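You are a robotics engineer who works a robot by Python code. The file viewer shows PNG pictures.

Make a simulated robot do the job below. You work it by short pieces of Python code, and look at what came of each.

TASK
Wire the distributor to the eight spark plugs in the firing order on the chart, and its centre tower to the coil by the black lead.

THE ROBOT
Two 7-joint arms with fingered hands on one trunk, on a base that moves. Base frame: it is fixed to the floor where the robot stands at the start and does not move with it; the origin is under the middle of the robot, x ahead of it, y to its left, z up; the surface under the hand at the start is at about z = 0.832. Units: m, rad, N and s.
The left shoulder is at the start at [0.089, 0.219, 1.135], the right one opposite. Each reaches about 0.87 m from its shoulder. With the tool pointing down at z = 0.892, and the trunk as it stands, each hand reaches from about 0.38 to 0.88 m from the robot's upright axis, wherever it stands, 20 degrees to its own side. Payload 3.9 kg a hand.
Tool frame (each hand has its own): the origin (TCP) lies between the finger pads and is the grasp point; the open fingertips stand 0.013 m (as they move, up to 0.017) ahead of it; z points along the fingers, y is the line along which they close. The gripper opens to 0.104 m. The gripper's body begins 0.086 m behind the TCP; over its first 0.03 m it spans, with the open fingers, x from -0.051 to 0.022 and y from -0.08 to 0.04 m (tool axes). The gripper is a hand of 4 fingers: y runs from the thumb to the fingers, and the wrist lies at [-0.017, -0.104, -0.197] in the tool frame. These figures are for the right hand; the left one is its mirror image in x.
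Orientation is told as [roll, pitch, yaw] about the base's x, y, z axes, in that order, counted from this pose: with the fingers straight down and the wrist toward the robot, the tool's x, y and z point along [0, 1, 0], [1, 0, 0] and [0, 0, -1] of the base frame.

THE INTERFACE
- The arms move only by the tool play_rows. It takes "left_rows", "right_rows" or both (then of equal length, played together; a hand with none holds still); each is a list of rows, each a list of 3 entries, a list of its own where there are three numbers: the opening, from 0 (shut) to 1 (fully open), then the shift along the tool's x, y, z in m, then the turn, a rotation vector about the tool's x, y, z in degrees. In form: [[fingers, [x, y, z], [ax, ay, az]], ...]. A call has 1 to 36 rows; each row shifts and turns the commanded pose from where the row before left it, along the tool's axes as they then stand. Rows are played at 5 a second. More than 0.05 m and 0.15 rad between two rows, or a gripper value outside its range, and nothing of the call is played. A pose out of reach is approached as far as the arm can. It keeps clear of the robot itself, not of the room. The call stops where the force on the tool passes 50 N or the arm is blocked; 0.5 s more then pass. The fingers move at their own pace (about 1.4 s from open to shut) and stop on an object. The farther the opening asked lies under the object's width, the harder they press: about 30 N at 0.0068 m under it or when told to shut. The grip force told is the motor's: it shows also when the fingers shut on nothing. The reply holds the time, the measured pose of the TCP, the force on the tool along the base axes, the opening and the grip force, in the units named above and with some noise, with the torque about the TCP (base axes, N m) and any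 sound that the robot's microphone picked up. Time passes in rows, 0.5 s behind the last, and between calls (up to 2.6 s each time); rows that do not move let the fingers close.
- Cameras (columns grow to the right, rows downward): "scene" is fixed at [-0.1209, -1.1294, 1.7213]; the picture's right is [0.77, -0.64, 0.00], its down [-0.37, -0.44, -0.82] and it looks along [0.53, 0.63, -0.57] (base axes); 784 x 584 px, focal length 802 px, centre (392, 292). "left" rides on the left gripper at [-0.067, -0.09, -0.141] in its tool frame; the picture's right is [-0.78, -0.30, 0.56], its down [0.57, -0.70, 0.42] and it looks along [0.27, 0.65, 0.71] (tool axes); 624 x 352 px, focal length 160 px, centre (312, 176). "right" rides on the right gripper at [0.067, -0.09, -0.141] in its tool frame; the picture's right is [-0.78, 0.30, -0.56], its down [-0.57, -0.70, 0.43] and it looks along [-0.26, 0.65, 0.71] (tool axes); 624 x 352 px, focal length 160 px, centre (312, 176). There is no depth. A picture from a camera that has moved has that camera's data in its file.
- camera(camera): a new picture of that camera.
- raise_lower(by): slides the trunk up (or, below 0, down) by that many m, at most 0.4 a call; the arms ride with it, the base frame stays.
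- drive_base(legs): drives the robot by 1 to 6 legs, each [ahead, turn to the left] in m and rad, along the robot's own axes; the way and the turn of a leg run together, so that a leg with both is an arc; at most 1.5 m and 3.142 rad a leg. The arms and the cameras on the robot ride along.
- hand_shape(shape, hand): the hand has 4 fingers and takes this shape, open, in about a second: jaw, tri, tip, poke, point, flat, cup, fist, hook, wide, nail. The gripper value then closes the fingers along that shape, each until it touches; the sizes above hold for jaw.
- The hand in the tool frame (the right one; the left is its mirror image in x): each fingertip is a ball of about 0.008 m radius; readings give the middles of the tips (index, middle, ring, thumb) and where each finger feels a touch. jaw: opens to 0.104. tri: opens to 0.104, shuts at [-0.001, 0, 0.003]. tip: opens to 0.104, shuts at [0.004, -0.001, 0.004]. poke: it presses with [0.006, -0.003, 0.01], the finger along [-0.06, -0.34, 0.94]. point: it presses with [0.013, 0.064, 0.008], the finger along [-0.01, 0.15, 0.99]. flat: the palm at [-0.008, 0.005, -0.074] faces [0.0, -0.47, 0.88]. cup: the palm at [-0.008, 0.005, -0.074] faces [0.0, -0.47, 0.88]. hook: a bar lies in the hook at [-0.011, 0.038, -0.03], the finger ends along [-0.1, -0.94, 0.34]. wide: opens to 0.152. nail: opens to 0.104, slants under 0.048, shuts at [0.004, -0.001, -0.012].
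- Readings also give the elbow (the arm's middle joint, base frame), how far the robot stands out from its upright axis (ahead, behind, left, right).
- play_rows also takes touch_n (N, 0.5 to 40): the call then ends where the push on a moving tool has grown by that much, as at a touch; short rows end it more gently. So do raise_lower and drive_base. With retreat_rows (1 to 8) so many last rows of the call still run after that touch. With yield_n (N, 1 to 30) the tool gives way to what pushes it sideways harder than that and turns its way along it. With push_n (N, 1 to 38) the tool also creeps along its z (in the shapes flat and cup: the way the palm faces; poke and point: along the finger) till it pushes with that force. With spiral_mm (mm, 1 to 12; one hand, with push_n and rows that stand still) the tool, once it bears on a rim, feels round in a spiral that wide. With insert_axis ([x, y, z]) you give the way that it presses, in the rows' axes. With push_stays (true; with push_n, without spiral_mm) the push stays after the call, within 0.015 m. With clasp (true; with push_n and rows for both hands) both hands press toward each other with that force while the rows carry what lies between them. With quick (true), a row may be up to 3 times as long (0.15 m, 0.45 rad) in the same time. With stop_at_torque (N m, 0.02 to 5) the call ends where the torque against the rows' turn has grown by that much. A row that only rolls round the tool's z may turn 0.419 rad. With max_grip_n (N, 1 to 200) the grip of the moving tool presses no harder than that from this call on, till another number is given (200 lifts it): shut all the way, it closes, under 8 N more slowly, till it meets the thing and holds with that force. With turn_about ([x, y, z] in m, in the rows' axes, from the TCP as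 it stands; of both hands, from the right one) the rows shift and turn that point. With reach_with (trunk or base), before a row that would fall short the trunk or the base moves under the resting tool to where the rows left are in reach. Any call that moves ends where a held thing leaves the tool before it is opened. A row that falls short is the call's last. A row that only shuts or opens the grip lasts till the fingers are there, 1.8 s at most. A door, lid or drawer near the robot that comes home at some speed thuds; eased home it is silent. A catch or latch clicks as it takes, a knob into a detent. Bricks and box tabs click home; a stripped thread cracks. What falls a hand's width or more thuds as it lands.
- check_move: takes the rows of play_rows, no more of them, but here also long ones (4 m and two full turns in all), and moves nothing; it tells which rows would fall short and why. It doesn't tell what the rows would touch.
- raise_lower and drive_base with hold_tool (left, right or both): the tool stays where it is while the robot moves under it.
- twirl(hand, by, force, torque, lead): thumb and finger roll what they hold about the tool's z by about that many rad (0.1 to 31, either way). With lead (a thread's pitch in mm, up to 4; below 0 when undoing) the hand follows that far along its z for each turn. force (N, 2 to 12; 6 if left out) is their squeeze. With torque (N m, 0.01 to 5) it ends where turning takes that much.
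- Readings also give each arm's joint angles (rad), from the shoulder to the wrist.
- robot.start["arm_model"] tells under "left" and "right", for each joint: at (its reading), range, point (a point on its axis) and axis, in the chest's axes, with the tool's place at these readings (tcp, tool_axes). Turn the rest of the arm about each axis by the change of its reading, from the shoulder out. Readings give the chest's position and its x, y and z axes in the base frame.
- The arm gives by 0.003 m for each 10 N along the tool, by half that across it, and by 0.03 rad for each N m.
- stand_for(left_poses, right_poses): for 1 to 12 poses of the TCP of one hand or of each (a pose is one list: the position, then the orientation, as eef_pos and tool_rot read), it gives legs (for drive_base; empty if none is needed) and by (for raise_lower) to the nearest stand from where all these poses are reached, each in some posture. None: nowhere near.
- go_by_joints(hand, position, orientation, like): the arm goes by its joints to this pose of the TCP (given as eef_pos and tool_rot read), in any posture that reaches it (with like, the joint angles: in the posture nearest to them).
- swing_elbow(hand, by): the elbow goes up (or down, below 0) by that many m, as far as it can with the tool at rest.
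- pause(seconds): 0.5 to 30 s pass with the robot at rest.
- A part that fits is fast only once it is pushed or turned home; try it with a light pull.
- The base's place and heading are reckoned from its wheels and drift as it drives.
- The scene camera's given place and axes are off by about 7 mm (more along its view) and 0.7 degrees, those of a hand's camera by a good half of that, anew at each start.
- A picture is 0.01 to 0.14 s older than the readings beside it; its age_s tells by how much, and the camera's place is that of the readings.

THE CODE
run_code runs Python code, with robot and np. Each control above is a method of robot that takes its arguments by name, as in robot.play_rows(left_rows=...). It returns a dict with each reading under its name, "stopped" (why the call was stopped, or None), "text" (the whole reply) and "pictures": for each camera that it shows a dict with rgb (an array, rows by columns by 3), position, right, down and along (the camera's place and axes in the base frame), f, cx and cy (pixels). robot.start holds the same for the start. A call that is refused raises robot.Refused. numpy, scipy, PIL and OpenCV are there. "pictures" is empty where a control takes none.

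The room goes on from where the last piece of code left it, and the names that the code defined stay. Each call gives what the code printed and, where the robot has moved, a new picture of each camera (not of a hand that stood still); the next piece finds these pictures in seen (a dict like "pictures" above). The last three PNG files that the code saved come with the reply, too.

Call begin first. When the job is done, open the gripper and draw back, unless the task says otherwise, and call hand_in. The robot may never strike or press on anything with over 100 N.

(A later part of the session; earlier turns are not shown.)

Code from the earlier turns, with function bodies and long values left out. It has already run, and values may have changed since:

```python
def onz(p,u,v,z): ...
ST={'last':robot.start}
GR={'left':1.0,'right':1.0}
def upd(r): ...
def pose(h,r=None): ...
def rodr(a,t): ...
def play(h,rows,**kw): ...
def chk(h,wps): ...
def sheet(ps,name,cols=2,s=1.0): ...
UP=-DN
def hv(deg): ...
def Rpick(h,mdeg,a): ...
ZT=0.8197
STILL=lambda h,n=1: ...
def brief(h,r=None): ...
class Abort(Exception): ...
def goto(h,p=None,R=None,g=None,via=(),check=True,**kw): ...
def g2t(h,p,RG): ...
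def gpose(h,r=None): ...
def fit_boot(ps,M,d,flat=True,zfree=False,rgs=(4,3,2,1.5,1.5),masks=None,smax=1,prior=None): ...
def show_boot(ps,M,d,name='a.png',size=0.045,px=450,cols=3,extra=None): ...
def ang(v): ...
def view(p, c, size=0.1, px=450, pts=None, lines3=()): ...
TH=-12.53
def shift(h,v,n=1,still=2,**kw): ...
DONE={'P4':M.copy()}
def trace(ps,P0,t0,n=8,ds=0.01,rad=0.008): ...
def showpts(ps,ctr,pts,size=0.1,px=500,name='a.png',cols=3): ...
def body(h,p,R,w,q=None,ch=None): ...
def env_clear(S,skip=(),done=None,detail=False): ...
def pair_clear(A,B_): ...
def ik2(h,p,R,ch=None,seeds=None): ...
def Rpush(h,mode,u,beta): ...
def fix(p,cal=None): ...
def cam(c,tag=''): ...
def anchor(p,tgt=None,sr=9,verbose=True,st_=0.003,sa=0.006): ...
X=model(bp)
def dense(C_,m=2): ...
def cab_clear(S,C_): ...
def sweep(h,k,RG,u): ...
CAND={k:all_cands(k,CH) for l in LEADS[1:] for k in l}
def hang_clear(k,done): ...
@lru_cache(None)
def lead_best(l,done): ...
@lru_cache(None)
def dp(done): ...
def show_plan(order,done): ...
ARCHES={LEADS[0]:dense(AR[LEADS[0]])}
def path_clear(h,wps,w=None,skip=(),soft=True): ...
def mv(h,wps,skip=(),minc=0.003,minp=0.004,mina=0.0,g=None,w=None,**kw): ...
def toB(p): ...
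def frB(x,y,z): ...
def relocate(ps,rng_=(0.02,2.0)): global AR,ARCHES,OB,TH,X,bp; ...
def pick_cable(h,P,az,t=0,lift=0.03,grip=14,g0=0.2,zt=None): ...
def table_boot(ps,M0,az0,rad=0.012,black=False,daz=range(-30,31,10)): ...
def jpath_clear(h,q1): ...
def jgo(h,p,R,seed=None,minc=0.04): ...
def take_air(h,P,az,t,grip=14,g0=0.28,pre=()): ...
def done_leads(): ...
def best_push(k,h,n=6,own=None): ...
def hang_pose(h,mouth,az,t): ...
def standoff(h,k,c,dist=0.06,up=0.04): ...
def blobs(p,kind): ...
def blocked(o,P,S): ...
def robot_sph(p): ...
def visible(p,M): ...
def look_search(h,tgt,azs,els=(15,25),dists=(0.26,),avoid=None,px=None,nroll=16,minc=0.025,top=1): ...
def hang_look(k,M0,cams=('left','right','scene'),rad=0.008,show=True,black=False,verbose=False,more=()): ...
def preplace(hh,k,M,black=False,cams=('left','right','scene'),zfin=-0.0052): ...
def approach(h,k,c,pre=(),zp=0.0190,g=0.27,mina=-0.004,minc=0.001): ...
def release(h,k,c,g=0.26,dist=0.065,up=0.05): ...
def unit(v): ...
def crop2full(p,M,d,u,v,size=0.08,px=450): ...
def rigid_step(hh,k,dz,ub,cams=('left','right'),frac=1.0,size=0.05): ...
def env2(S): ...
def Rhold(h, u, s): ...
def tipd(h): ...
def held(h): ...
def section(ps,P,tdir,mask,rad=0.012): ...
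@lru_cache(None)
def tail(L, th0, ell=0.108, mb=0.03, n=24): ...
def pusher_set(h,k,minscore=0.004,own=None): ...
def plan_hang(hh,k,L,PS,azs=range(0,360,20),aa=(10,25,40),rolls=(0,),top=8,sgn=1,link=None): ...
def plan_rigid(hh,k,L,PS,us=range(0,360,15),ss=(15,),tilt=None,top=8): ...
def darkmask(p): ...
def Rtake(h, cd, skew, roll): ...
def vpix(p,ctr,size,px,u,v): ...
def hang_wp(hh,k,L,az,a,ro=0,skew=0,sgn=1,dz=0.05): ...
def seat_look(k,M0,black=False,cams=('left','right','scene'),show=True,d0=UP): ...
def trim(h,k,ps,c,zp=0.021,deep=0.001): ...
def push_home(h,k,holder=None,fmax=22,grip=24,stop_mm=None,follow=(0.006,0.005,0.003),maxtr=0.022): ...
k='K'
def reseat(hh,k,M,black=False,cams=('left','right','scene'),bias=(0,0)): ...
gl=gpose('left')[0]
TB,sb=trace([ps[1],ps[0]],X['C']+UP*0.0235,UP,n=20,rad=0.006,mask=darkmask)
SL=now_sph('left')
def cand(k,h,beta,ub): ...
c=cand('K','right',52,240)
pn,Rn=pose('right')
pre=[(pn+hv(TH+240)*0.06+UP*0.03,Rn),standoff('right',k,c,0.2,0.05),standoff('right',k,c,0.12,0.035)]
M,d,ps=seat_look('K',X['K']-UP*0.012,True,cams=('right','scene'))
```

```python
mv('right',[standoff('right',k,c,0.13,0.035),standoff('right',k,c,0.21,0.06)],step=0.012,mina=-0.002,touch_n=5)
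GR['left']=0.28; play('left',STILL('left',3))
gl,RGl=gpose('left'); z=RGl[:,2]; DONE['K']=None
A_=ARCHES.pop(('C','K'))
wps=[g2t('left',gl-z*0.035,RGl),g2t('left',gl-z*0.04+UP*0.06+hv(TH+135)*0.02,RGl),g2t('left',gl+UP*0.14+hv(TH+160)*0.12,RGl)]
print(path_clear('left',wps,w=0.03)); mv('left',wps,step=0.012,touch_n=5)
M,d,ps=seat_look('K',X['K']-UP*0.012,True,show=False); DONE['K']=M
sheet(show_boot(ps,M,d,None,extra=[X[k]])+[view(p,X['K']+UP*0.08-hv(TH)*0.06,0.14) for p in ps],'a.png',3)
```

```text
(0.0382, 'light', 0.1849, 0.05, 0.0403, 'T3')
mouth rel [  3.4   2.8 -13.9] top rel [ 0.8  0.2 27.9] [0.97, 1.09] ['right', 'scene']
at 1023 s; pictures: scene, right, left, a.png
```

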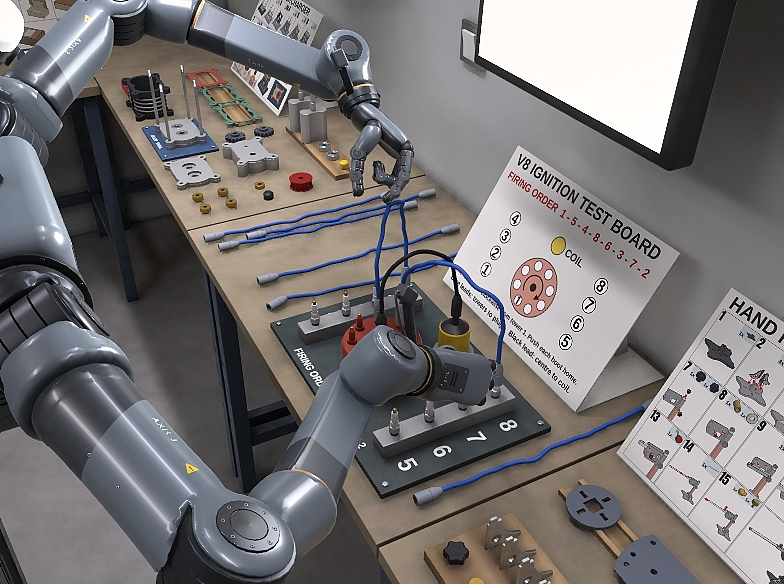

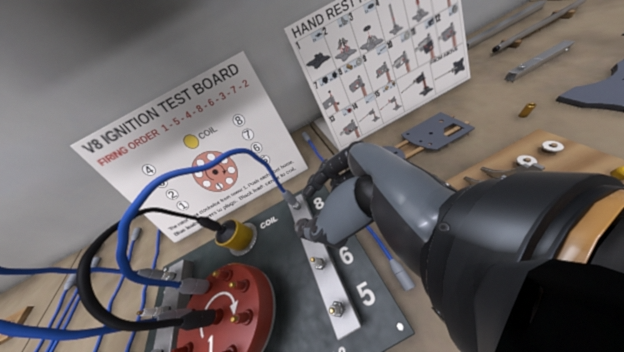

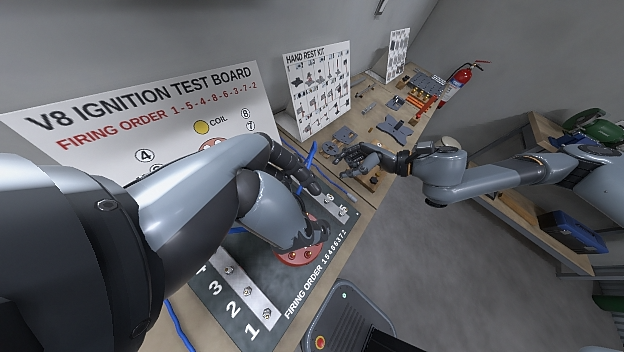

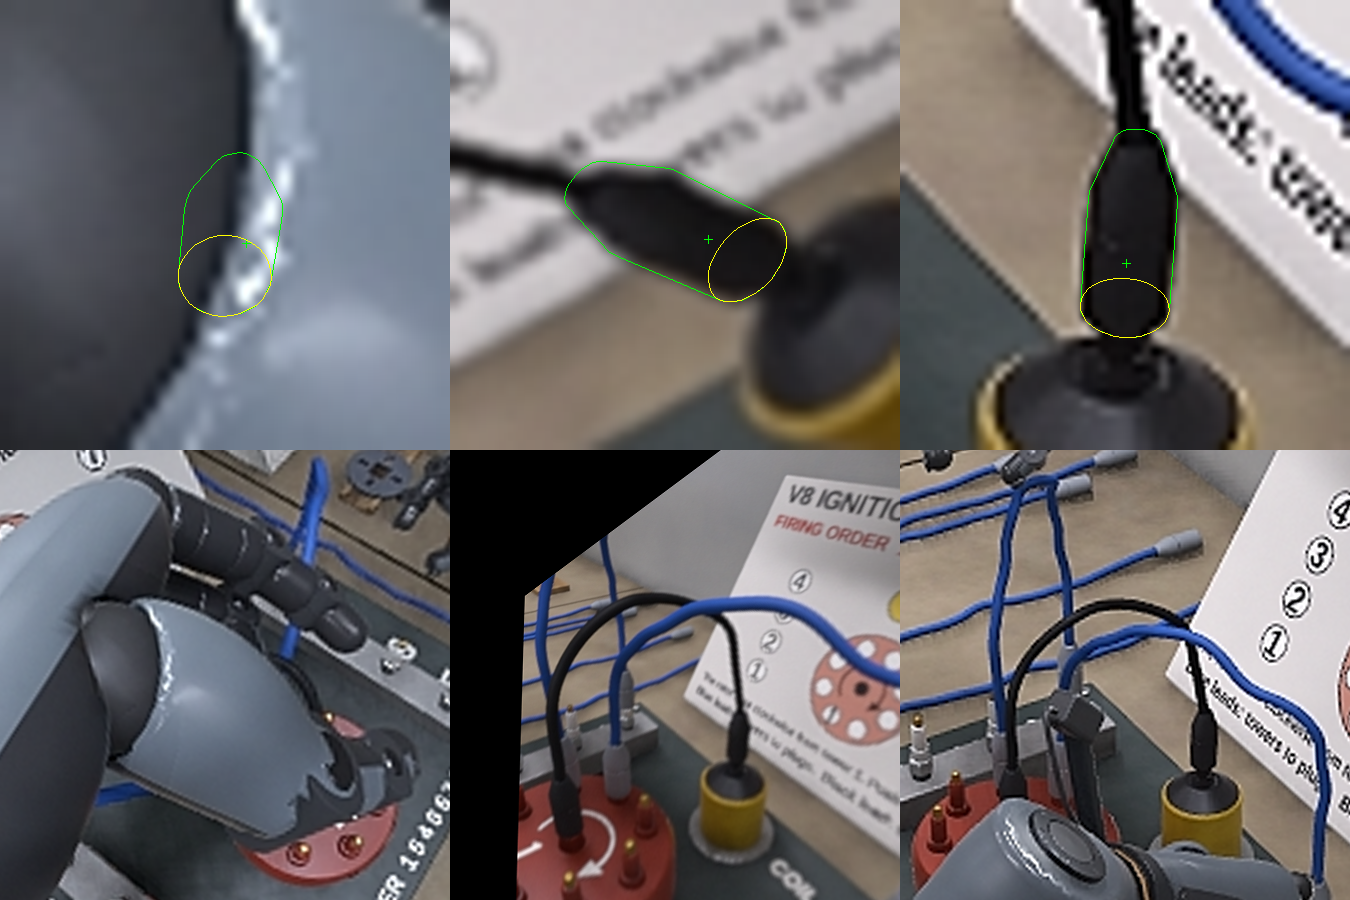

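```python
ARCHES[('C','K')]=A_
pL,RL=g2t('left',frB(0.62,0.02,1.12),Rpick('left',185+TH,-10))
mv('left',[(pose('left')[0]+UP*0.03+hv(TH+110)*0.12,pose('left')[1])],step=0.03)
print(path_clear('left',[(pL,RL)]),chk('left',[(pL,RL)]).split('\n')[0])
mv('left',[(pL,RL)],step=0.03); brief('left')
pR,RR=g2t('right',frB(0.60,-0.47,1.08),Rpick('right',165+TH,-15)); mid=(pose('right')[0]+UP*0.06+hv(TH+250)*0.05,pose('right')[1])
mv('right',[mid,(pR,RR)],step=0.03); brief('right')
V=[anchor(cam(n),verbose=True) for n in ('scene','left','right')]
showpts(V,X['C']+UP*0.06+hv(TH)*0.05,[X['C']],0.19,640)
```

```text
(0.1654, 'light', 0.3078, 0.25, 0.1063, 'T3') every row is in reach
left p=[0.612, -0.1151, 1.1224] rpy=[  9.5  -2.5 -83.8] F=[0.45, 0.25, -0.19] w=0.0298 gf=0.0 q=[1.9, 1.5, -2.06, 1.59, -0.52, 0.86, 1.8] 
right p=[0.4861, -0.588, 1.0857] rpy=[-14.6  -3.2  49.1] F=[-0.14, 0.24, -0.04] w=0.0266 gf=0.1 q=[1.0, 1.67, -0.93, 2.13, 1.78, -0.76, -0.44] 
scene anchor mm [ 0.1  0.1 -0.1] deg [-0.19 -0.08  0.04] n 7 rms 0.14
left anchor mm [ 1.2 -0.1  2. ] deg [ 0.01 -0.07  0.08] n 7 rms 0.44
right anchor mm [-0.5 -0.5  0.2] deg [ 0.04 -0.02 -0.03] n 6 rms 0.19
at 1034 s; pictures: scene, right, left, a.png
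```

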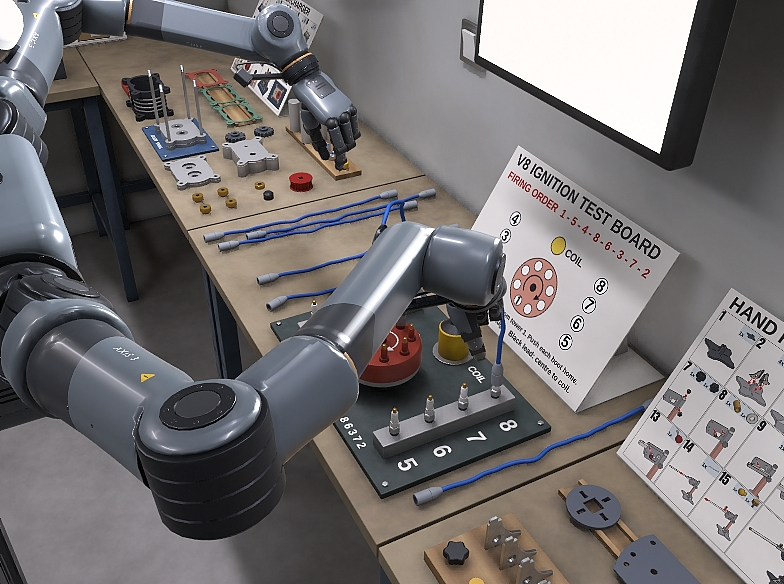

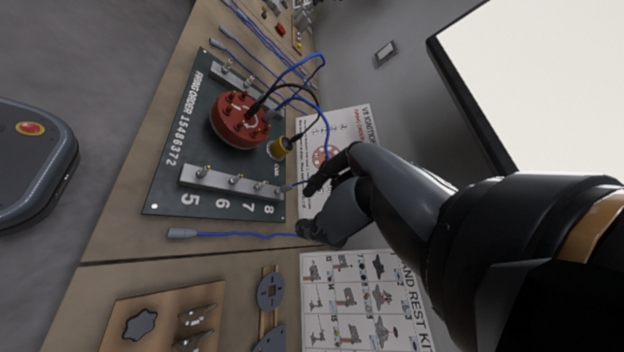

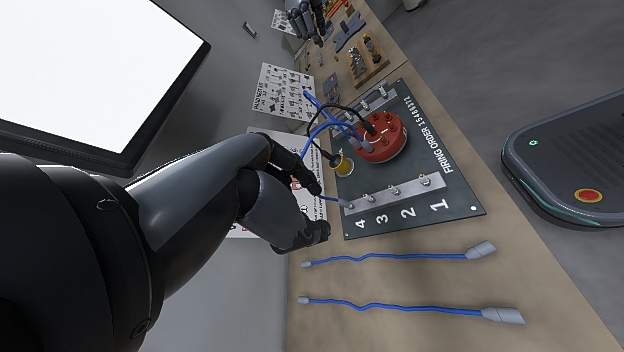

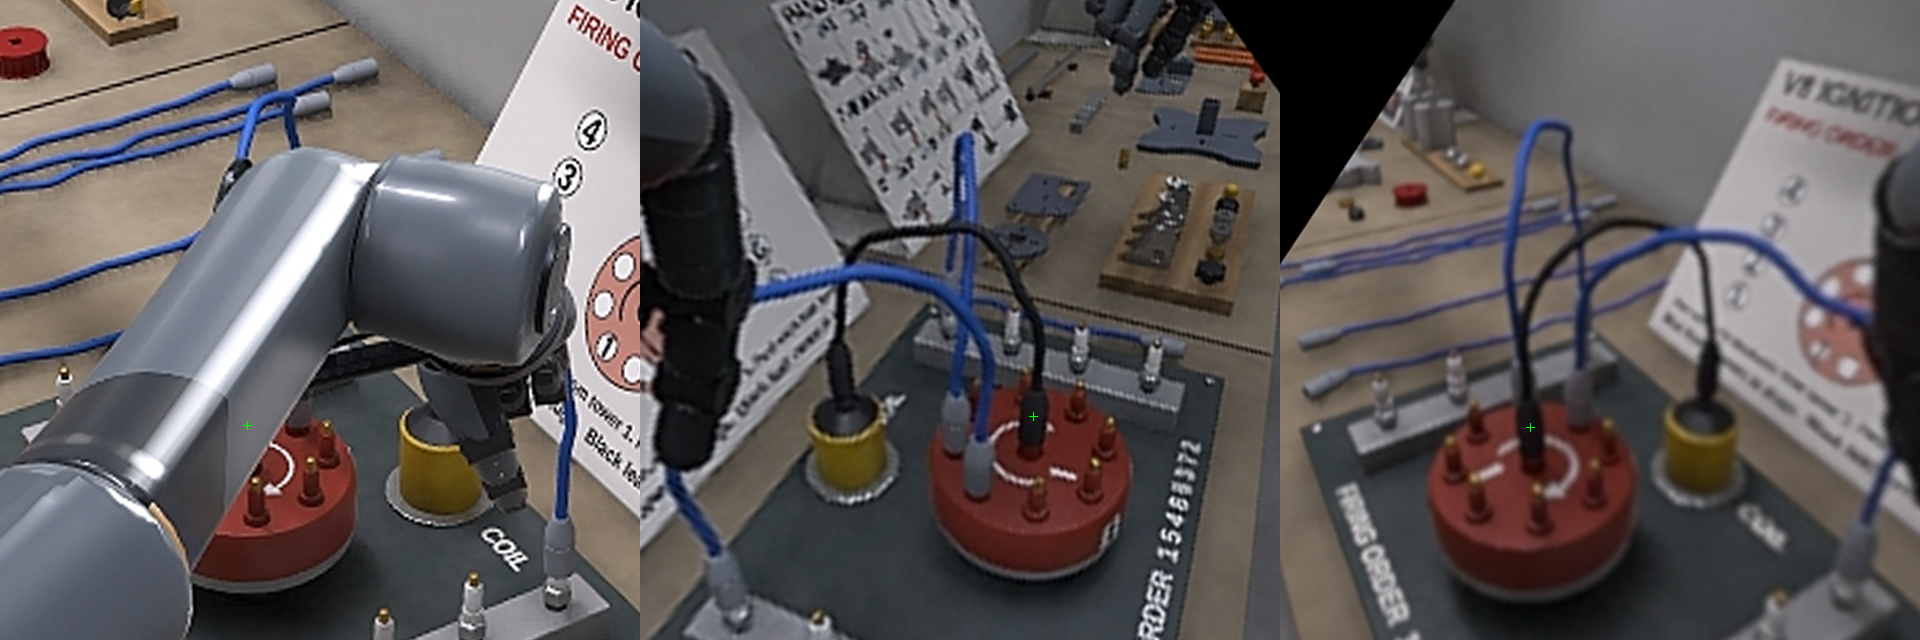

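```python
VV=[V[1],V[2],ps[2],ps[1]]
def trace2(ps,k1,k2,mask=None,L=0.39,rad=0.006):
    n=int(L/0.01/2)+1
    A,sa=trace(ps,X[k1]+UP*0.0235,UP,n=n,rad=rad,mask=mask); B_,sb=trace(ps,X[k2]+UP*(0.0235 if k2!='K' else 0.029),UP,n=n,rad=rad,mask=mask)
    D=np.linalg.norm(A[:,None]-B_[None],axis=2); i,j=np.unravel_index(D.argmin(),D.shape)
    print(k1,k2,'gap',round(float(D.min()),4),'n',i+j,'min score',min(sa[:i]),min(sb[:j]))
    return np.vstack([A[:i+1],B_[:j][::-1]])
TR4=trace2(VV,'T4','P8'); TR3=trace2(VV,'T3','P4'); TRK=trace2(VV,'C','K',darkmask,0.29)
showpts(VV,X['C']+UP*0.06+hv(TH)*0.05,np.vstack([TR4,TR3,TRK]),0.19,600,cols=2)
print(toB(TR4)[::3].round(3)); print(toB(TRK)[::3].round(3)); print({k:toB(X[k]).round(3).tolist() for k in X if k[0]=='T'})
```

```text
T4 P8 gap 0.0046 n 38 min score 0.63 0.52
T3 P4 gap 0.0203 n 39 min score 0.5 0.0
C K gap 0.0059 n 28 min score 0.52 0.25
[[ 0.638 -0.204  0.96 ]
 [ 0.638 -0.208  0.989]
 [ 0.638 -0.215  1.018]
 [ 0.641 -0.232  1.042]
 [ 0.65  -0.254  1.06 ]
 [ 0.661 -0.278  1.073]
 [ 0.675 -0.304  1.077]
 [ 0.684 -0.333  1.063]
 [ 0.696 -0.359  1.057]
 [ 0.709 -0.376  1.037]
 [ 0.713 -0.38   1.008]
 [ 0.713 -0.378  0.979]
 [ 0.716 -0.374  0.95 ]]
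[[ 0.593 -0.223  0.966]
 [ 0.593 -0.223  0.996]
 [ 0.599 -0.22   1.025]
 [ 0.616 -0.223  1.049]
 [ 0.64  -0.228  1.064]
 [ 0.668 -0.224  1.059]
 [ 0.699 -0.224  1.045]
 [ 0.718 -0.226  1.022]
 [ 0.726 -0.223  0.994]
 [ 0.731 -0.224  0.965]]
{'T1': [0.549, -0.204, 0.937], 'T2': [0.575, -0.178, 0.937], 'T3': [0.612, -0.178, 0.937], 'T4': [0.638, -0.204, 0.937], 'T5': [0.638, -0.241, 0.937], 'T6': [0.612, -0.267, 0.937], 'T7': [0.575, -0.267, 0.937], 'T8': [0.549, -0.241, 0.937]}
at 1034 s; pictures: a.png
```

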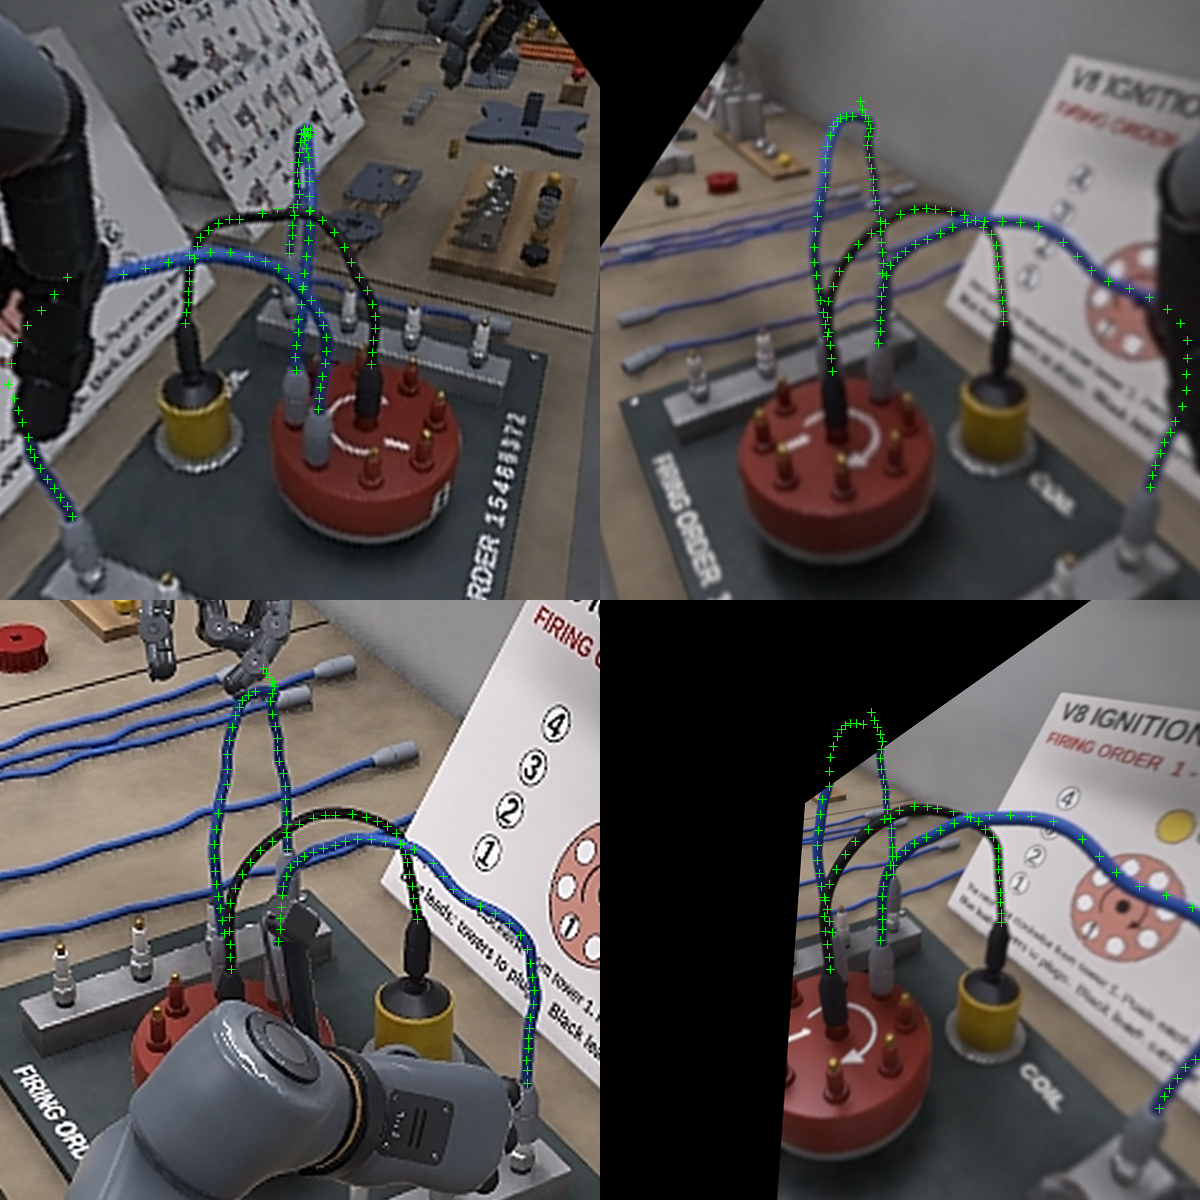

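```python
ARCHES[('T4','P8')]=dense(TR4); ARCHES[('T3','P4')]=dense(TR3); ARCHES[('C','K')]=dense(TRK)
def show_ps(h,k,ms=0.0):
    PS=pusher_set(h,k,ms); PS.sort(key=lambda x:-x[0]); print(k,h,[(x[1]['beta'],x[1]['ub'],round(x[3]*1e3),round(x[4]*1e3),round(float(x[1]['mg']),1)) for x in PS[:14]]); return PS
for h in ('right','left'):
    for kk in ('T5','T6','P6'): show_ps(h,kk)
PS5=pusher_set('right','T5',0.001)
print('T5 long'); a1=plan_hang('left','T5',0.28,PS5,azs=range(0,360,15),aa=(0,15,30),rolls=(0,),skew=10,sgn=1,top=8)
PS6=pusher_set('right','P6',0.004)
print('P6 short'); a2=plan_hang('left','P6',0.105,PS6,azs=range(0,360,15),aa=(50,70,85),rolls=(0,),skew=10,sgn=-1,link=('T5',0.24),top=8)
```

```text
T5 right [(33, 270, 2, 8, 0.6), (42, 270, 9, 7, 0.6), (52, 260, 11, 6, 0.6), (25, 270, -2, 7, 0.7), (42, 260, 10, 6, 0.6), (42, 280, -4, 5, 0.7), (52, 270, 15, 5, 0.6), (33, 260, 9, 5, 0.6), (25, 260, 7, 3, 0.6), (52, 250, 7, 3, 0.6), (52, 280, 6, 2, 0.7), (42, 250, 6, 2, 0.6), (33, 250, 4, 1, 0.6), (52, 340, -9, 1, 0.3)]
T6 right [(25, 230, 14, 9, 0.3), (33, 230, 15, 8, 0.4), (42, 220, 12, 7, 0.3), (25, 240, 18, 7, 0.4), (33, 220, 11, 6, 0.3), (52, 220, 13, 6, 0.5), (33, 240, 19, 6, 0.5), (42, 230, 16, 6, 0.2), (25, 220, 9, 5, 0.3), (52, 210, 9, 5, 0.4), (25, 250, 22, 5, 0.5), (52, 290, 8, 5, 0.7), (42, 290, 4, 4, 0.6), (33, 290, -2, 4, 0.6)]
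P6 right [(25, 210, 70, 21, 0.3), (25, 220, 83, 24, 0.4), (25, 230, 89, 24, 0.5), (25, 240, 81, 25, 0.5), (25, 250, 74, 23, 0.5), (25, 260, 68, 22, 0.5), (25, 270, 62, 21, 0.5), (25, 280, 56, 20, 0.5), (25, 290, 49, 19, 0.5), (25, 300, 40, 21, 0.6), (25, 310, 28, 18, 0.7), (25, 320, 16, 17, 0.8), (33, 210, 94, 16, 0.3), (33, 220, 96, 23, 0.5)]
T5 left []
T6 left [(42, 210, 11, 5, 0.2), (33, 210, 10, 4, 0.2), (25, 210, 8, 4, 0.2), (42, 200, 5, 0, 0.3)]
P6 left [(25, 120, 33, 13, 0.4), (33, 130, 45, 18, 0.3), (25, 130, 47, 24, 0.3), (33, 140, 59, 23, 0.2), (42, 130, 42, 11, 0.3), (52, 140, 57, 14, 0.2), (42, 140, 58, 20, 0.2), (25, 140, 62, 24, 0.2), (25, 100, 6, 13, 0.6), (33, 150, 73, 16, 0.1), (25, 150, 73, 21, 0.1), (42, 150, 72, 11, 0.2), (25, 110, 15, 9, 0.5), (25, 80, 3, 14, 0.7)]
T5 long
9.9 az270 a15 ro0 mg0.72 env141 ar140 tail-ar8 | push 33,270 mg0.63 ar2 env8 pair62 tail15 q[1.8, 0.6, -1.3, 1.7, 1.3, -1.3, 1.9]
9.9 az210 a30 ro0 mg0.67 env170 ar152 tail-ar13 | push 33,270 mg0.63 ar2 env8 pair50 tail17 q[1.4, 0.8, -0.8, 1.6, 1.9, -1.3, 0.6]
9.9 az240 a30 ro0 mg0.69 env161 ar145 tail-ar11 | push 33,270 mg0.63 ar2 env8 pair52 tail18 q[1.4, 0.8, -0.9, 1.8, 1.5, -1.1, 1.3]
9.9 az255 a30 ro0 mg0.66 env155 ar143 tail-ar9 | push 33,270 mg0.63 ar2 env8 pair62 tail19 q[1.5, 0.8, -1.0, 1.8, 1.3, -1.1, 1.6]
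9.9 az195 a15 ro0 mg0.68 env211 ar165 tail-ar15 | push 33,270 mg0.63 ar2 env8 pair49 tail5 q[1.5, 0.8, -0.9, 1.8, 2.0, -1.3, 0.3]
9.8 az270 a0 ro0 mg0.60 env141 ar134 tail-ar11 | push 33,270 mg0.63 ar2 env8 pair48 tail10 q[2.0, 0.4, -1.4, 1.4, 1.4, -1.4, 1.8]
9.8 az225 a30 ro0 mg0.77 env165 ar148 tail-ar13 | push 33,270 mg0.63 ar2 env8 pair48 tail18 q[1.4, 0.8, -0.8, 1.7, 1.8, -1.2, 0.9]
9.8 az255 a15 ro0 mg0.74 env165 ar145 tail-ar12 | push 33,270 mg0.63 ar2 env8 pair44 tail15 q[1.7, 0.7, -1.2, 1.8, 1.3, -1.2, 1.6]
P6 short
13.7 az15 a50 ro0 mg0.82 env101 ar26 tail-ar56 | push 52,280 mg0.61 ar61 env17 pair52 tail20 q[1.2, 0.4, -1.3, 1.7, 0.3, -1.0, 0.4]
13.7 az30 a50 ro0 mg0.71 env105 ar22 tail-ar57 | push 52,280 mg0.61 ar61 env17 pair52 tail20 q[1.2, 0.4, -1.3, 1.7, 0.2, -1.3, 0.6]
13.7 az315 a85 ro0 mg0.97 env45 ar29 tail-ar89 | push 52,280 mg0.61 ar61 env17 pair51 tail18 q[0.8, 0.6, -1.0, 1.5, -0.7, 0.4, 0.4]
13.7 az330 a85 ro0 mg0.82 env64 ar67 tail-ar87 | push 52,300 mg0.88 ar42 env12 pair54 tail18 q[0.8, 0.6, -1.1, 1.7, -0.7, 0.0, 0.5]
13.7 az0 a50 ro0 mg0.82 env102 ar29 tail-ar57 | push 52,280 mg0.61 ar61 env17 pair48 tail19 q[1.2, 0.5, -1.3, 1.7, 0.5, -0.8, 0.2]
13.7 az345 a50 ro0 mg0.61 env101 ar31 tail-ar59 | push 52,260 mg0.58 ar76 env20 pair49 tail19 q[1.8, 0.6, -2.0, 1.4, -0.4, -0.0, 1.5]
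13.7 az345 a85 ro0 mg0.72 env89 ar68 tail-ar86 | push 52,300 mg0.88 ar42 env12 pair46 tail18 q[0.9, 0.6, -1.3, 1.8, -0.7, -0.5, 0.5]
13.6 az330 a70 ro0 mg0.92 env90 ar46 tail-ar78 | push 52,300 mg0.88 ar42 env12 pair43 tail19 q[1.2, 0.7, -1.4, 1.6, -0.6, 0.0, 0.9]
at 1034 s; pictures: none, as the robot has not moved
```

```python
sc=V[0]; a=onz(fix(sc),414,501,0.8295); print(toB(a))
Mh,dh=table_boot([sc,V[2]],a,180+TH,rad=0.01,daz=range(-20,21,10))
show_boot([sc,V[2]],Mh,dh,size=0.06)
TH_,s_=trace([sc,V[2]],Mh+dh*0.042,dh,n=14); print(toB(TH_).round(3)[::2],s_)
print('board corner',toB(onz(fix(sc),381,494,0.832)))
```

```text
[ 0.516  -0.4777  0.8295]
boot [ 0.519  -0.4767  0.8295] 166.46542658362463 [1.28, 1.27]
[[ 0.561 -0.477  0.83 ]
 [ 0.581 -0.479  0.83 ]
 [ 0.6   -0.479  0.827]
 [ 0.62  -0.478  0.824]
 [ 0.639 -0.476  0.824]
 [ 0.659 -0.477  0.824]
 [ 0.679 -0.477  0.824]
 [ 0.698 -0.482  0.826]] [0.92, 0.93, 0.92, 0.91, 0.92, 0.9, 0.88, 0.89, 0.9, 0.92, 0.92, 0.92, 0.91, 0.92]
board corner [ 0.4789 -0.4472  0.832 ]
at 1034 s; pictures: a.png
```

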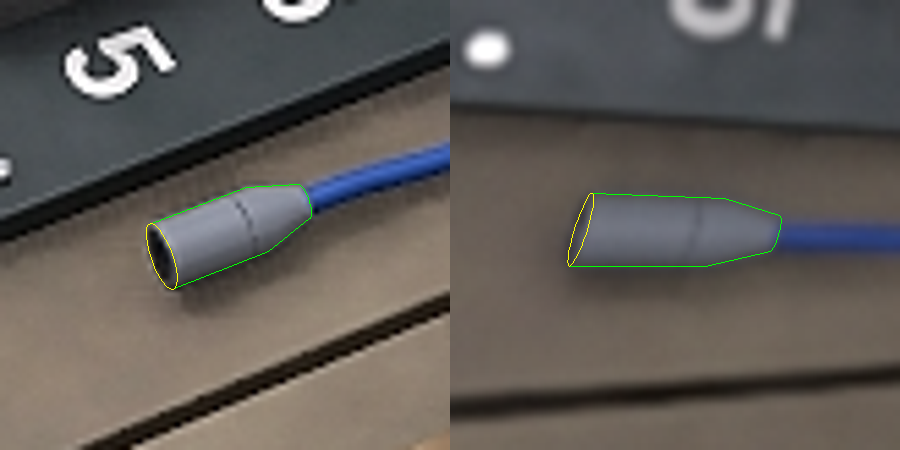

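```python
h='right'; Rt=Rpick(h,ang(-dh),0); Pg=Mh+dh*0.0135; Pg[2]=ZT+0.0105
def tool_at(P,R,o=np.array([-0.001,0,0.003])): return P-R@o,R
mv(h,[tool_at(Pg+UP*0.20+hv(TH+270)*0.02,Rt)],step=0.03)
r=upd(robot.hand_shape(shape='tri',hand='right')); GR[h]=0.23; r=play(h,STILL(h,3)); print(r[h+'_grip_width'],r[h+'_fingertips'])
mv(h,[tool_at(Pg+UP*0.03,Rt)],step=0.02,exact=True); brief(h)
ps=[anchor(cam(n),verbose=False) for n in ('right','scene')]
Mh2,dh2=fit_boot(ps[:1],Mh,dh,rgs=(3,2,1.5)); print(toB(Mh2),toB(Mh))
show_boot(ps,Mh,dh,size=0.06,extra=[Pg])
```

```text
0.022 [[0.0085, 0.019, 0.0044], [-0.011, 0.0176, 0.0032], [-0.0303, -0.0069, -0.0543], [0.0004, -0.0181, 0.0024]]
right p=[0.4154, -0.5771, 0.8624] rpy=[ 0.1  0.3 76.4] F=[0.1, 0.22, -0.27] w=0.0221 gf=0.0 q=[0.76, 1.36, -1.05, 1.82, 2.03, -0.95, -1.2] 
[ 0.5184 -0.4781  0.8295] [ 0.519  -0.4767  0.8295]
at 1043 s; pictures: scene, right, a.png
```

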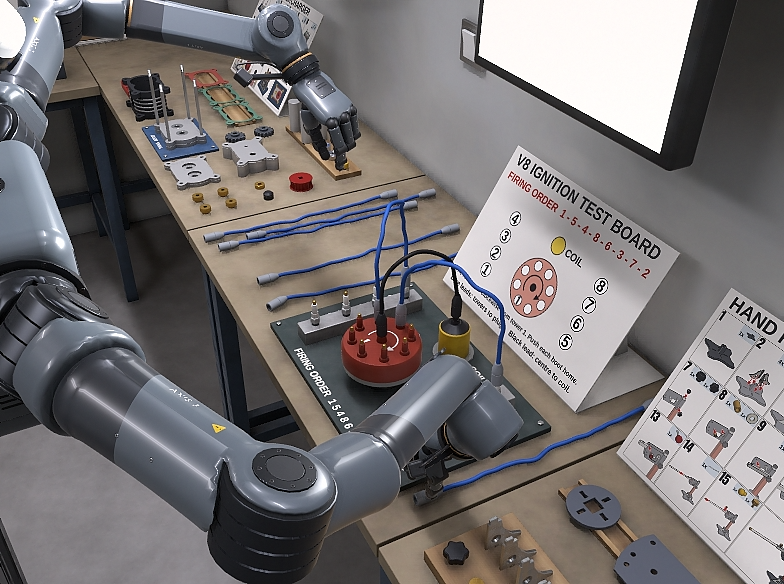

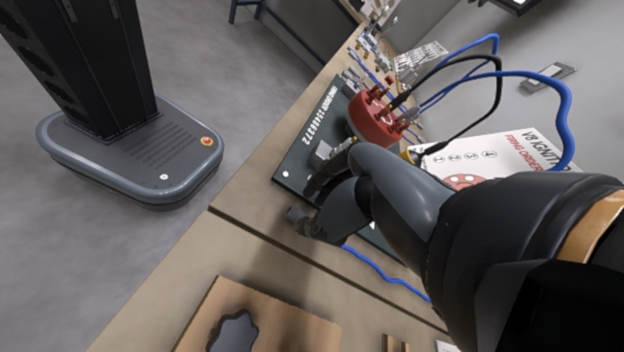

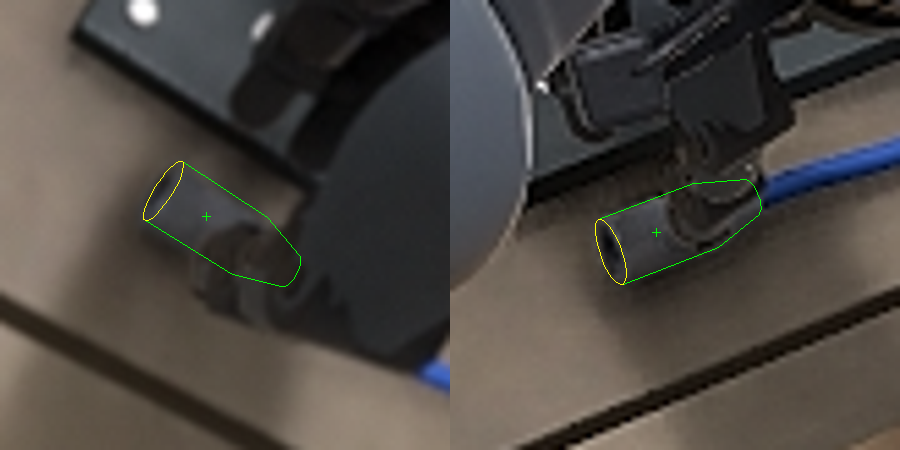

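```python
Pg=Pg+(Mh2-Mh)*0.7
r=goto(h,*tool_at(Pg-UP*0.006,Rt),step=0.003,touch_n=3.5,quiet=True)
p,R=pose(h); ft=np.array(r[h+'_fingertips']); hs=(toB(p+ft@R.T)-[0,0,ZT]); print(hs[[0,1,3]],r.get(h+'_touch'))
if hs[[0,1,3],2].min()<0.0115:
    GR[h]=0.0; r=play(h,STILL(h,4),max_grip_n=14); print(r[h+'_grip_width'],r.get(h+'_touch'),r[h+'_fingertips'],r.get(h+'_mean force'))
    r=shift(h,UP*0.03,6,6); print(r[h+'_grip_width'],r.get(h+'_touch'),r[h+'_fingertips'])
ps=[cam(n) for n in ('right','scene')]; showpts(ps,pose(h)[0],[pose(h)[0]],0.07)
```

```text
right p=[0.4152, -0.5781, 0.8374] rpy=[ 0.  -0.4 76.4] F=[-0.1, -1.6, 1.0] w=0.0227 gf=0.0 q=[0.74, 1.32, -1.08, 1.77, 2.02, -0.92, -1.25] STOP:stopped in row 11 (right hand): the force on the tool changed by as much as was asked; the commanded pose now  {'right_touch': [None, [-0.0114, 0.0303, 0.0055], None, None]}
[[ 0.5221 -0.4567  0.0139]
 [ 0.5424 -0.4583  0.0137]
 [ 0.5303 -0.4978  0.0149]] [None, [-0.0114, 0.0303, 0.0055], None, None]
at 1046 s; pictures: scene, right, a.png
```

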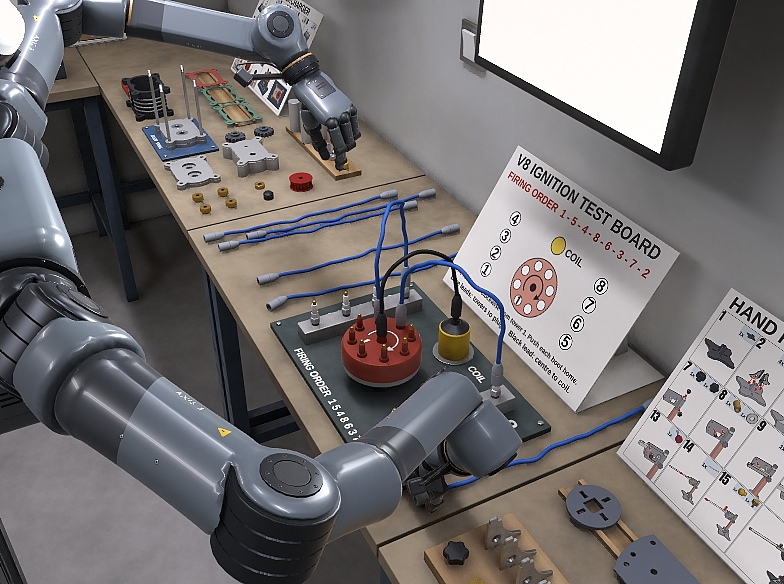

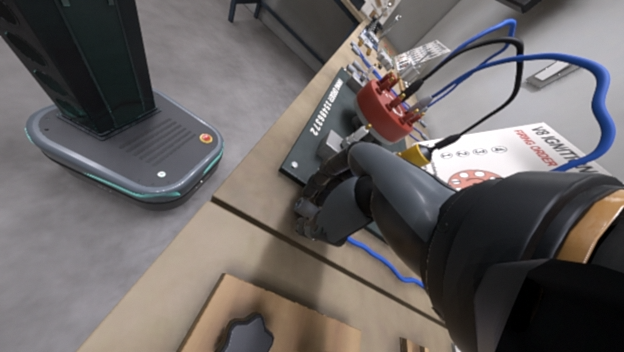

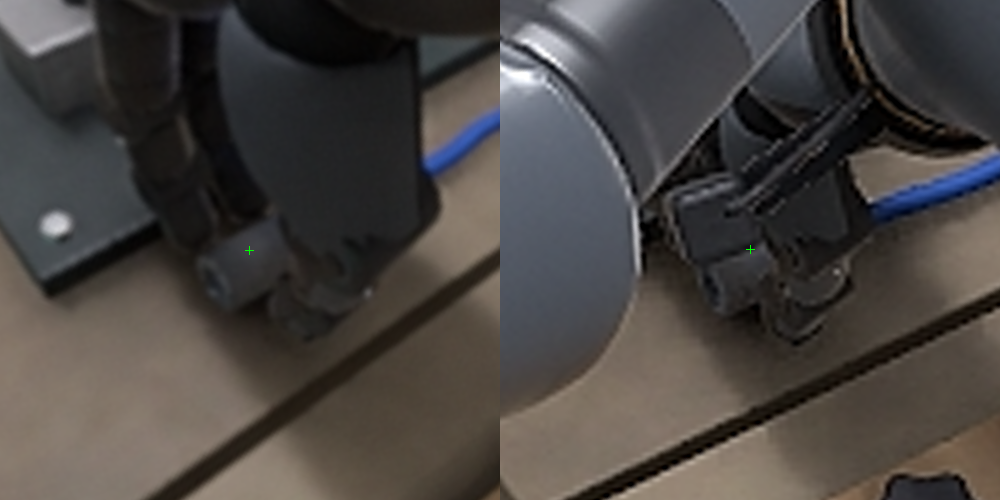

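```python
shift(h,hv(TH+270)*0.0042,3,2)
r=shift(h,-UP*0.010,5,2,touch_n=3.5)
p,R=pose(h); ft=np.array(r[h+'_fingertips']); hs=(toB(p+ft@R.T)-[0,0,ZT]); print(hs[[0,1,3]],r.get(h+'_touch'))
if hs[[0,1,3],2].min()<0.0115:
    GR[h]=0.0; r=play(h,STILL(h,4),max_grip_n=14); print(r[h+'_grip_width'],r.get(h+'_touch'),r[h+'_fingertips'],r.get(h+'_mean force'))
    r=shift(h,UP*0.03,6,6); print(r[h+'_grip_width'],r.get(h+'_touch'),r[h+'_fingertips'])
ps=[cam(n) for n in ('right','scene')]; showpts(ps,pose(h)[0],[pose(h)[0]],0.07)
```

```text
[[ 0.5217 -0.4615  0.0114]
 [ 0.5426 -0.4629  0.0114]
 [ 0.5298 -0.5027  0.0124]] [None, [-0.011, 0.033, 0.0032], None, None]
0.0124 [[0.0083, 0.0091, 0.0061], [-0.0117, 0.0093, 0.0049], None, [0.0005, -0.0083, 0.0035]] [[0.0075, 0.0131, 0.0042], [-0.0114, 0.0137, 0.0043], [-0.0303, -0.0062, -0.0622], [0.0003, -0.0136, 0.002]] [0.11, -0.11, 0.99]
0.0121 [[0.0083, 0.0089, 0.0058], [-0.011, 0.0091, 0.0051], None, [0.0003, -0.0078, 0.004]] [[0.0075, 0.0131, 0.0042], [-0.0114, 0.0137, 0.0043], [-0.03, -0.0053, -0.064], [0.0003, -0.0136, 0.002]]
at 1053 s; pictures: scene, right, a.png
```

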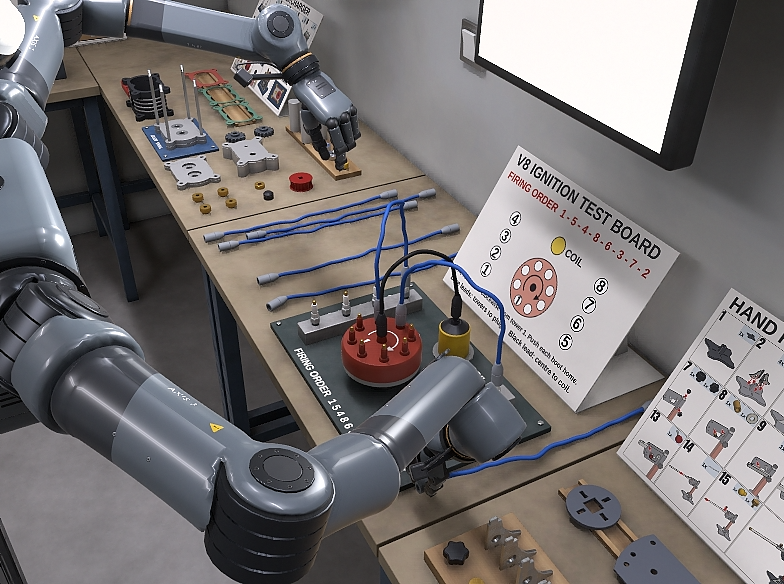

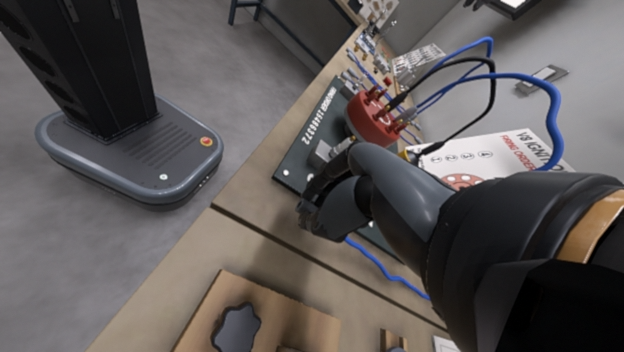

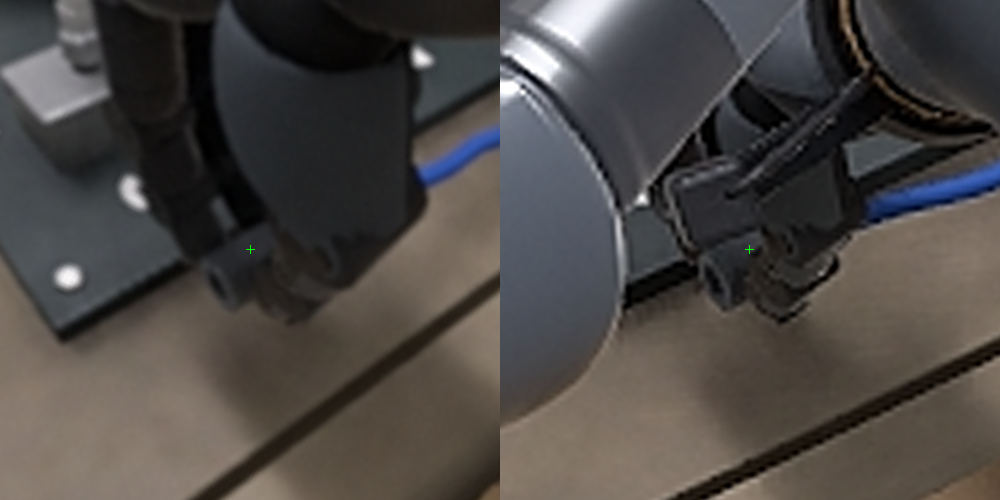

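```python
def held3(h):
    r=ST['last']; t=r.get(h+'_touch')
    if r[h+'_grip_width']<0.009 or not t or t[3] is None: print(r[h+'_grip_width'],t); raise Abort('boot slipping')
    return r[h+'_grip_width'],[None if x is None else x[2] for x in t]
p,R=pose(h); m=hv(178+TH)
for z_,ro in ((0.95,0),(1.06,-10),(1.17,-20)):
    mv(h,[tool_at(frB(0.52,-0.475,z_),rodr(m,np.radians(ro))@Rpick(h,178+TH,0))],step=0.012,touch_n=4); print(held3(h))
ps=[anchor(cam(n),verbose=False) for n in ('scene','left','right')]
showpts(ps,frB(0.62,-0.475,1.06),[pose(h)[0]],0.22,600)
```

```text
(0.0117, [0.0058, 0.0046, None, 0.0052])
(0.01, [0.0048, 0.0081, None, 0.005])
right p=[0.4025, -0.5754, 1.074] rpy=[ -0.1 -11.3  75.2] F=[-0.5, 0.6, 0.1] w=0.0003 gf=6.8 q=[0.82, 1.67, -0.74, 1.92, 2.51, -1.16, -1.19] STOP:stopped in row 3 (right hand): the held thing left the tool; the commanded pose is now the measured one {'heard': 'thud'}
right p=[0.4025, -0.5754, 1.074] rpy=[ -0.1 -11.3  75.2] F=[-0.5, 0.6, 0.1] w=0.0003 gf=6.8 q=[0.82, 1.67, -0.74, 1.92, 2.51, -1.16, -1.19] STOP:stopped in row 3 (right hand): the held thing left the tool; the commanded pose is now the measured one {'heard': 'thud'}
Traceback (most recent call last):
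  File "code183", line 7, in <module>
    mv(h,[tool_at(frB(0.52,-0.475,z_),rodr(m,np.radians(ro))@Rpick(h,178+TH,0))],step=0.012,touch_n=4); print(held3(h))
    ~~^^^^^^^^^^^^^^^^^^^^^^^^^^^^^^^^^^^^^^^^^^^^^^^^^^^^^^^^^^^^^^^^^^^^^^^^^^^^^^^^^^^^^^^^^^^^^^^^
  File "code67", line 22, in mv
    if bad: brief(h); raise Abort('stopped')
                      ^^^^^^^^^^^^^^^^^^^^^^
Abort: stopped
at 1063 s; pictures: scene, right
```

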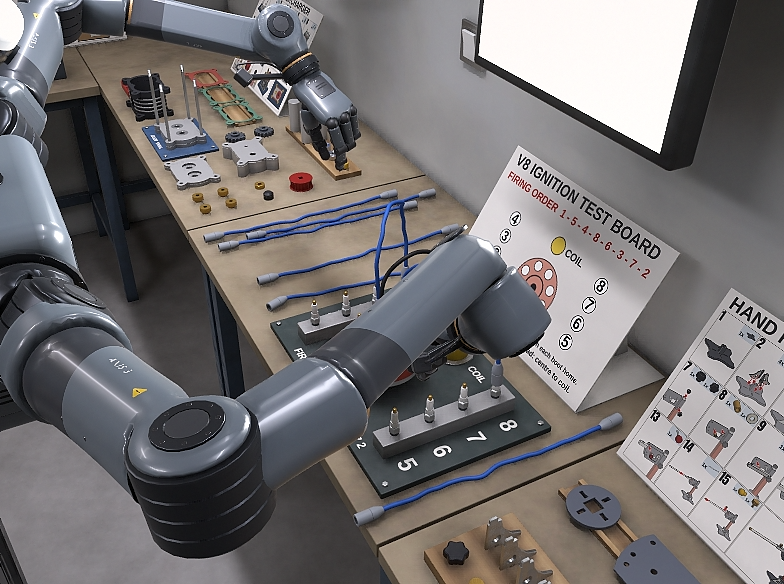

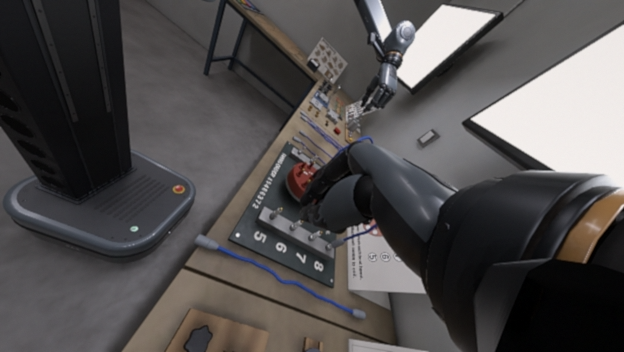

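```python
r=upd(robot.hand_shape(shape='tip',hand='right')); GR['right']=0.2; play('right',STILL('right',2))
sc=anchor(cam('scene')); rt=anchor(cam('right'))
a=onz(fix(sc),356,519,0.8295); print(toB(a))
Mh,dh=table_boot([sc,rt],a,180+TH,rad=0.012,daz=range(-20,21,10))
TH_,s_=trace([sc,rt],Mh+dh*0.042,dh,n=20); print(toB(TH_).round(3)[::2],min(s_))
ims=show_boot([sc,rt],Mh,dh,None,size=0.06,extra=[frB(0.437,y,ZT) for y in np.arange(-0.53,-0.43,0.02)])
df=np.clip(np.abs(V[0]['rgb'][380:584,300:784].astype(int)-sc['rgb'][380:584,300:784].astype(int))*3,0,255).astype(np.uint8)
sheet(ims,'a.png',2); sheet([df],'b.png',1,2)
```

```text
scene anchor mm [ 0.3  0.2 -0.5] deg [-0.15  0.    0.03] n 6 rms 0.2
right no anchor 1
[ 0.4289 -0.4691  0.8295]
boot [ 0.4278 -0.4708  0.8295] 168.4139751207343 [1.27, 1.23]
[[ 0.47  -0.47   0.83 ]
 [ 0.489 -0.47   0.828]
 [ 0.509 -0.47   0.825]
 [ 0.528 -0.468  0.821]
 [ 0.547 -0.464  0.82 ]
 [ 0.567 -0.466  0.82 ]
 [ 0.586 -0.466  0.821]
 [ 0.605 -0.469  0.821]
 [ 0.624 -0.475  0.82 ]
 [ 0.643 -0.475  0.822]
 [ 0.662 -0.47   0.823]] 0.88
at 1067 s; pictures: scene, right, a.png, b.png
```

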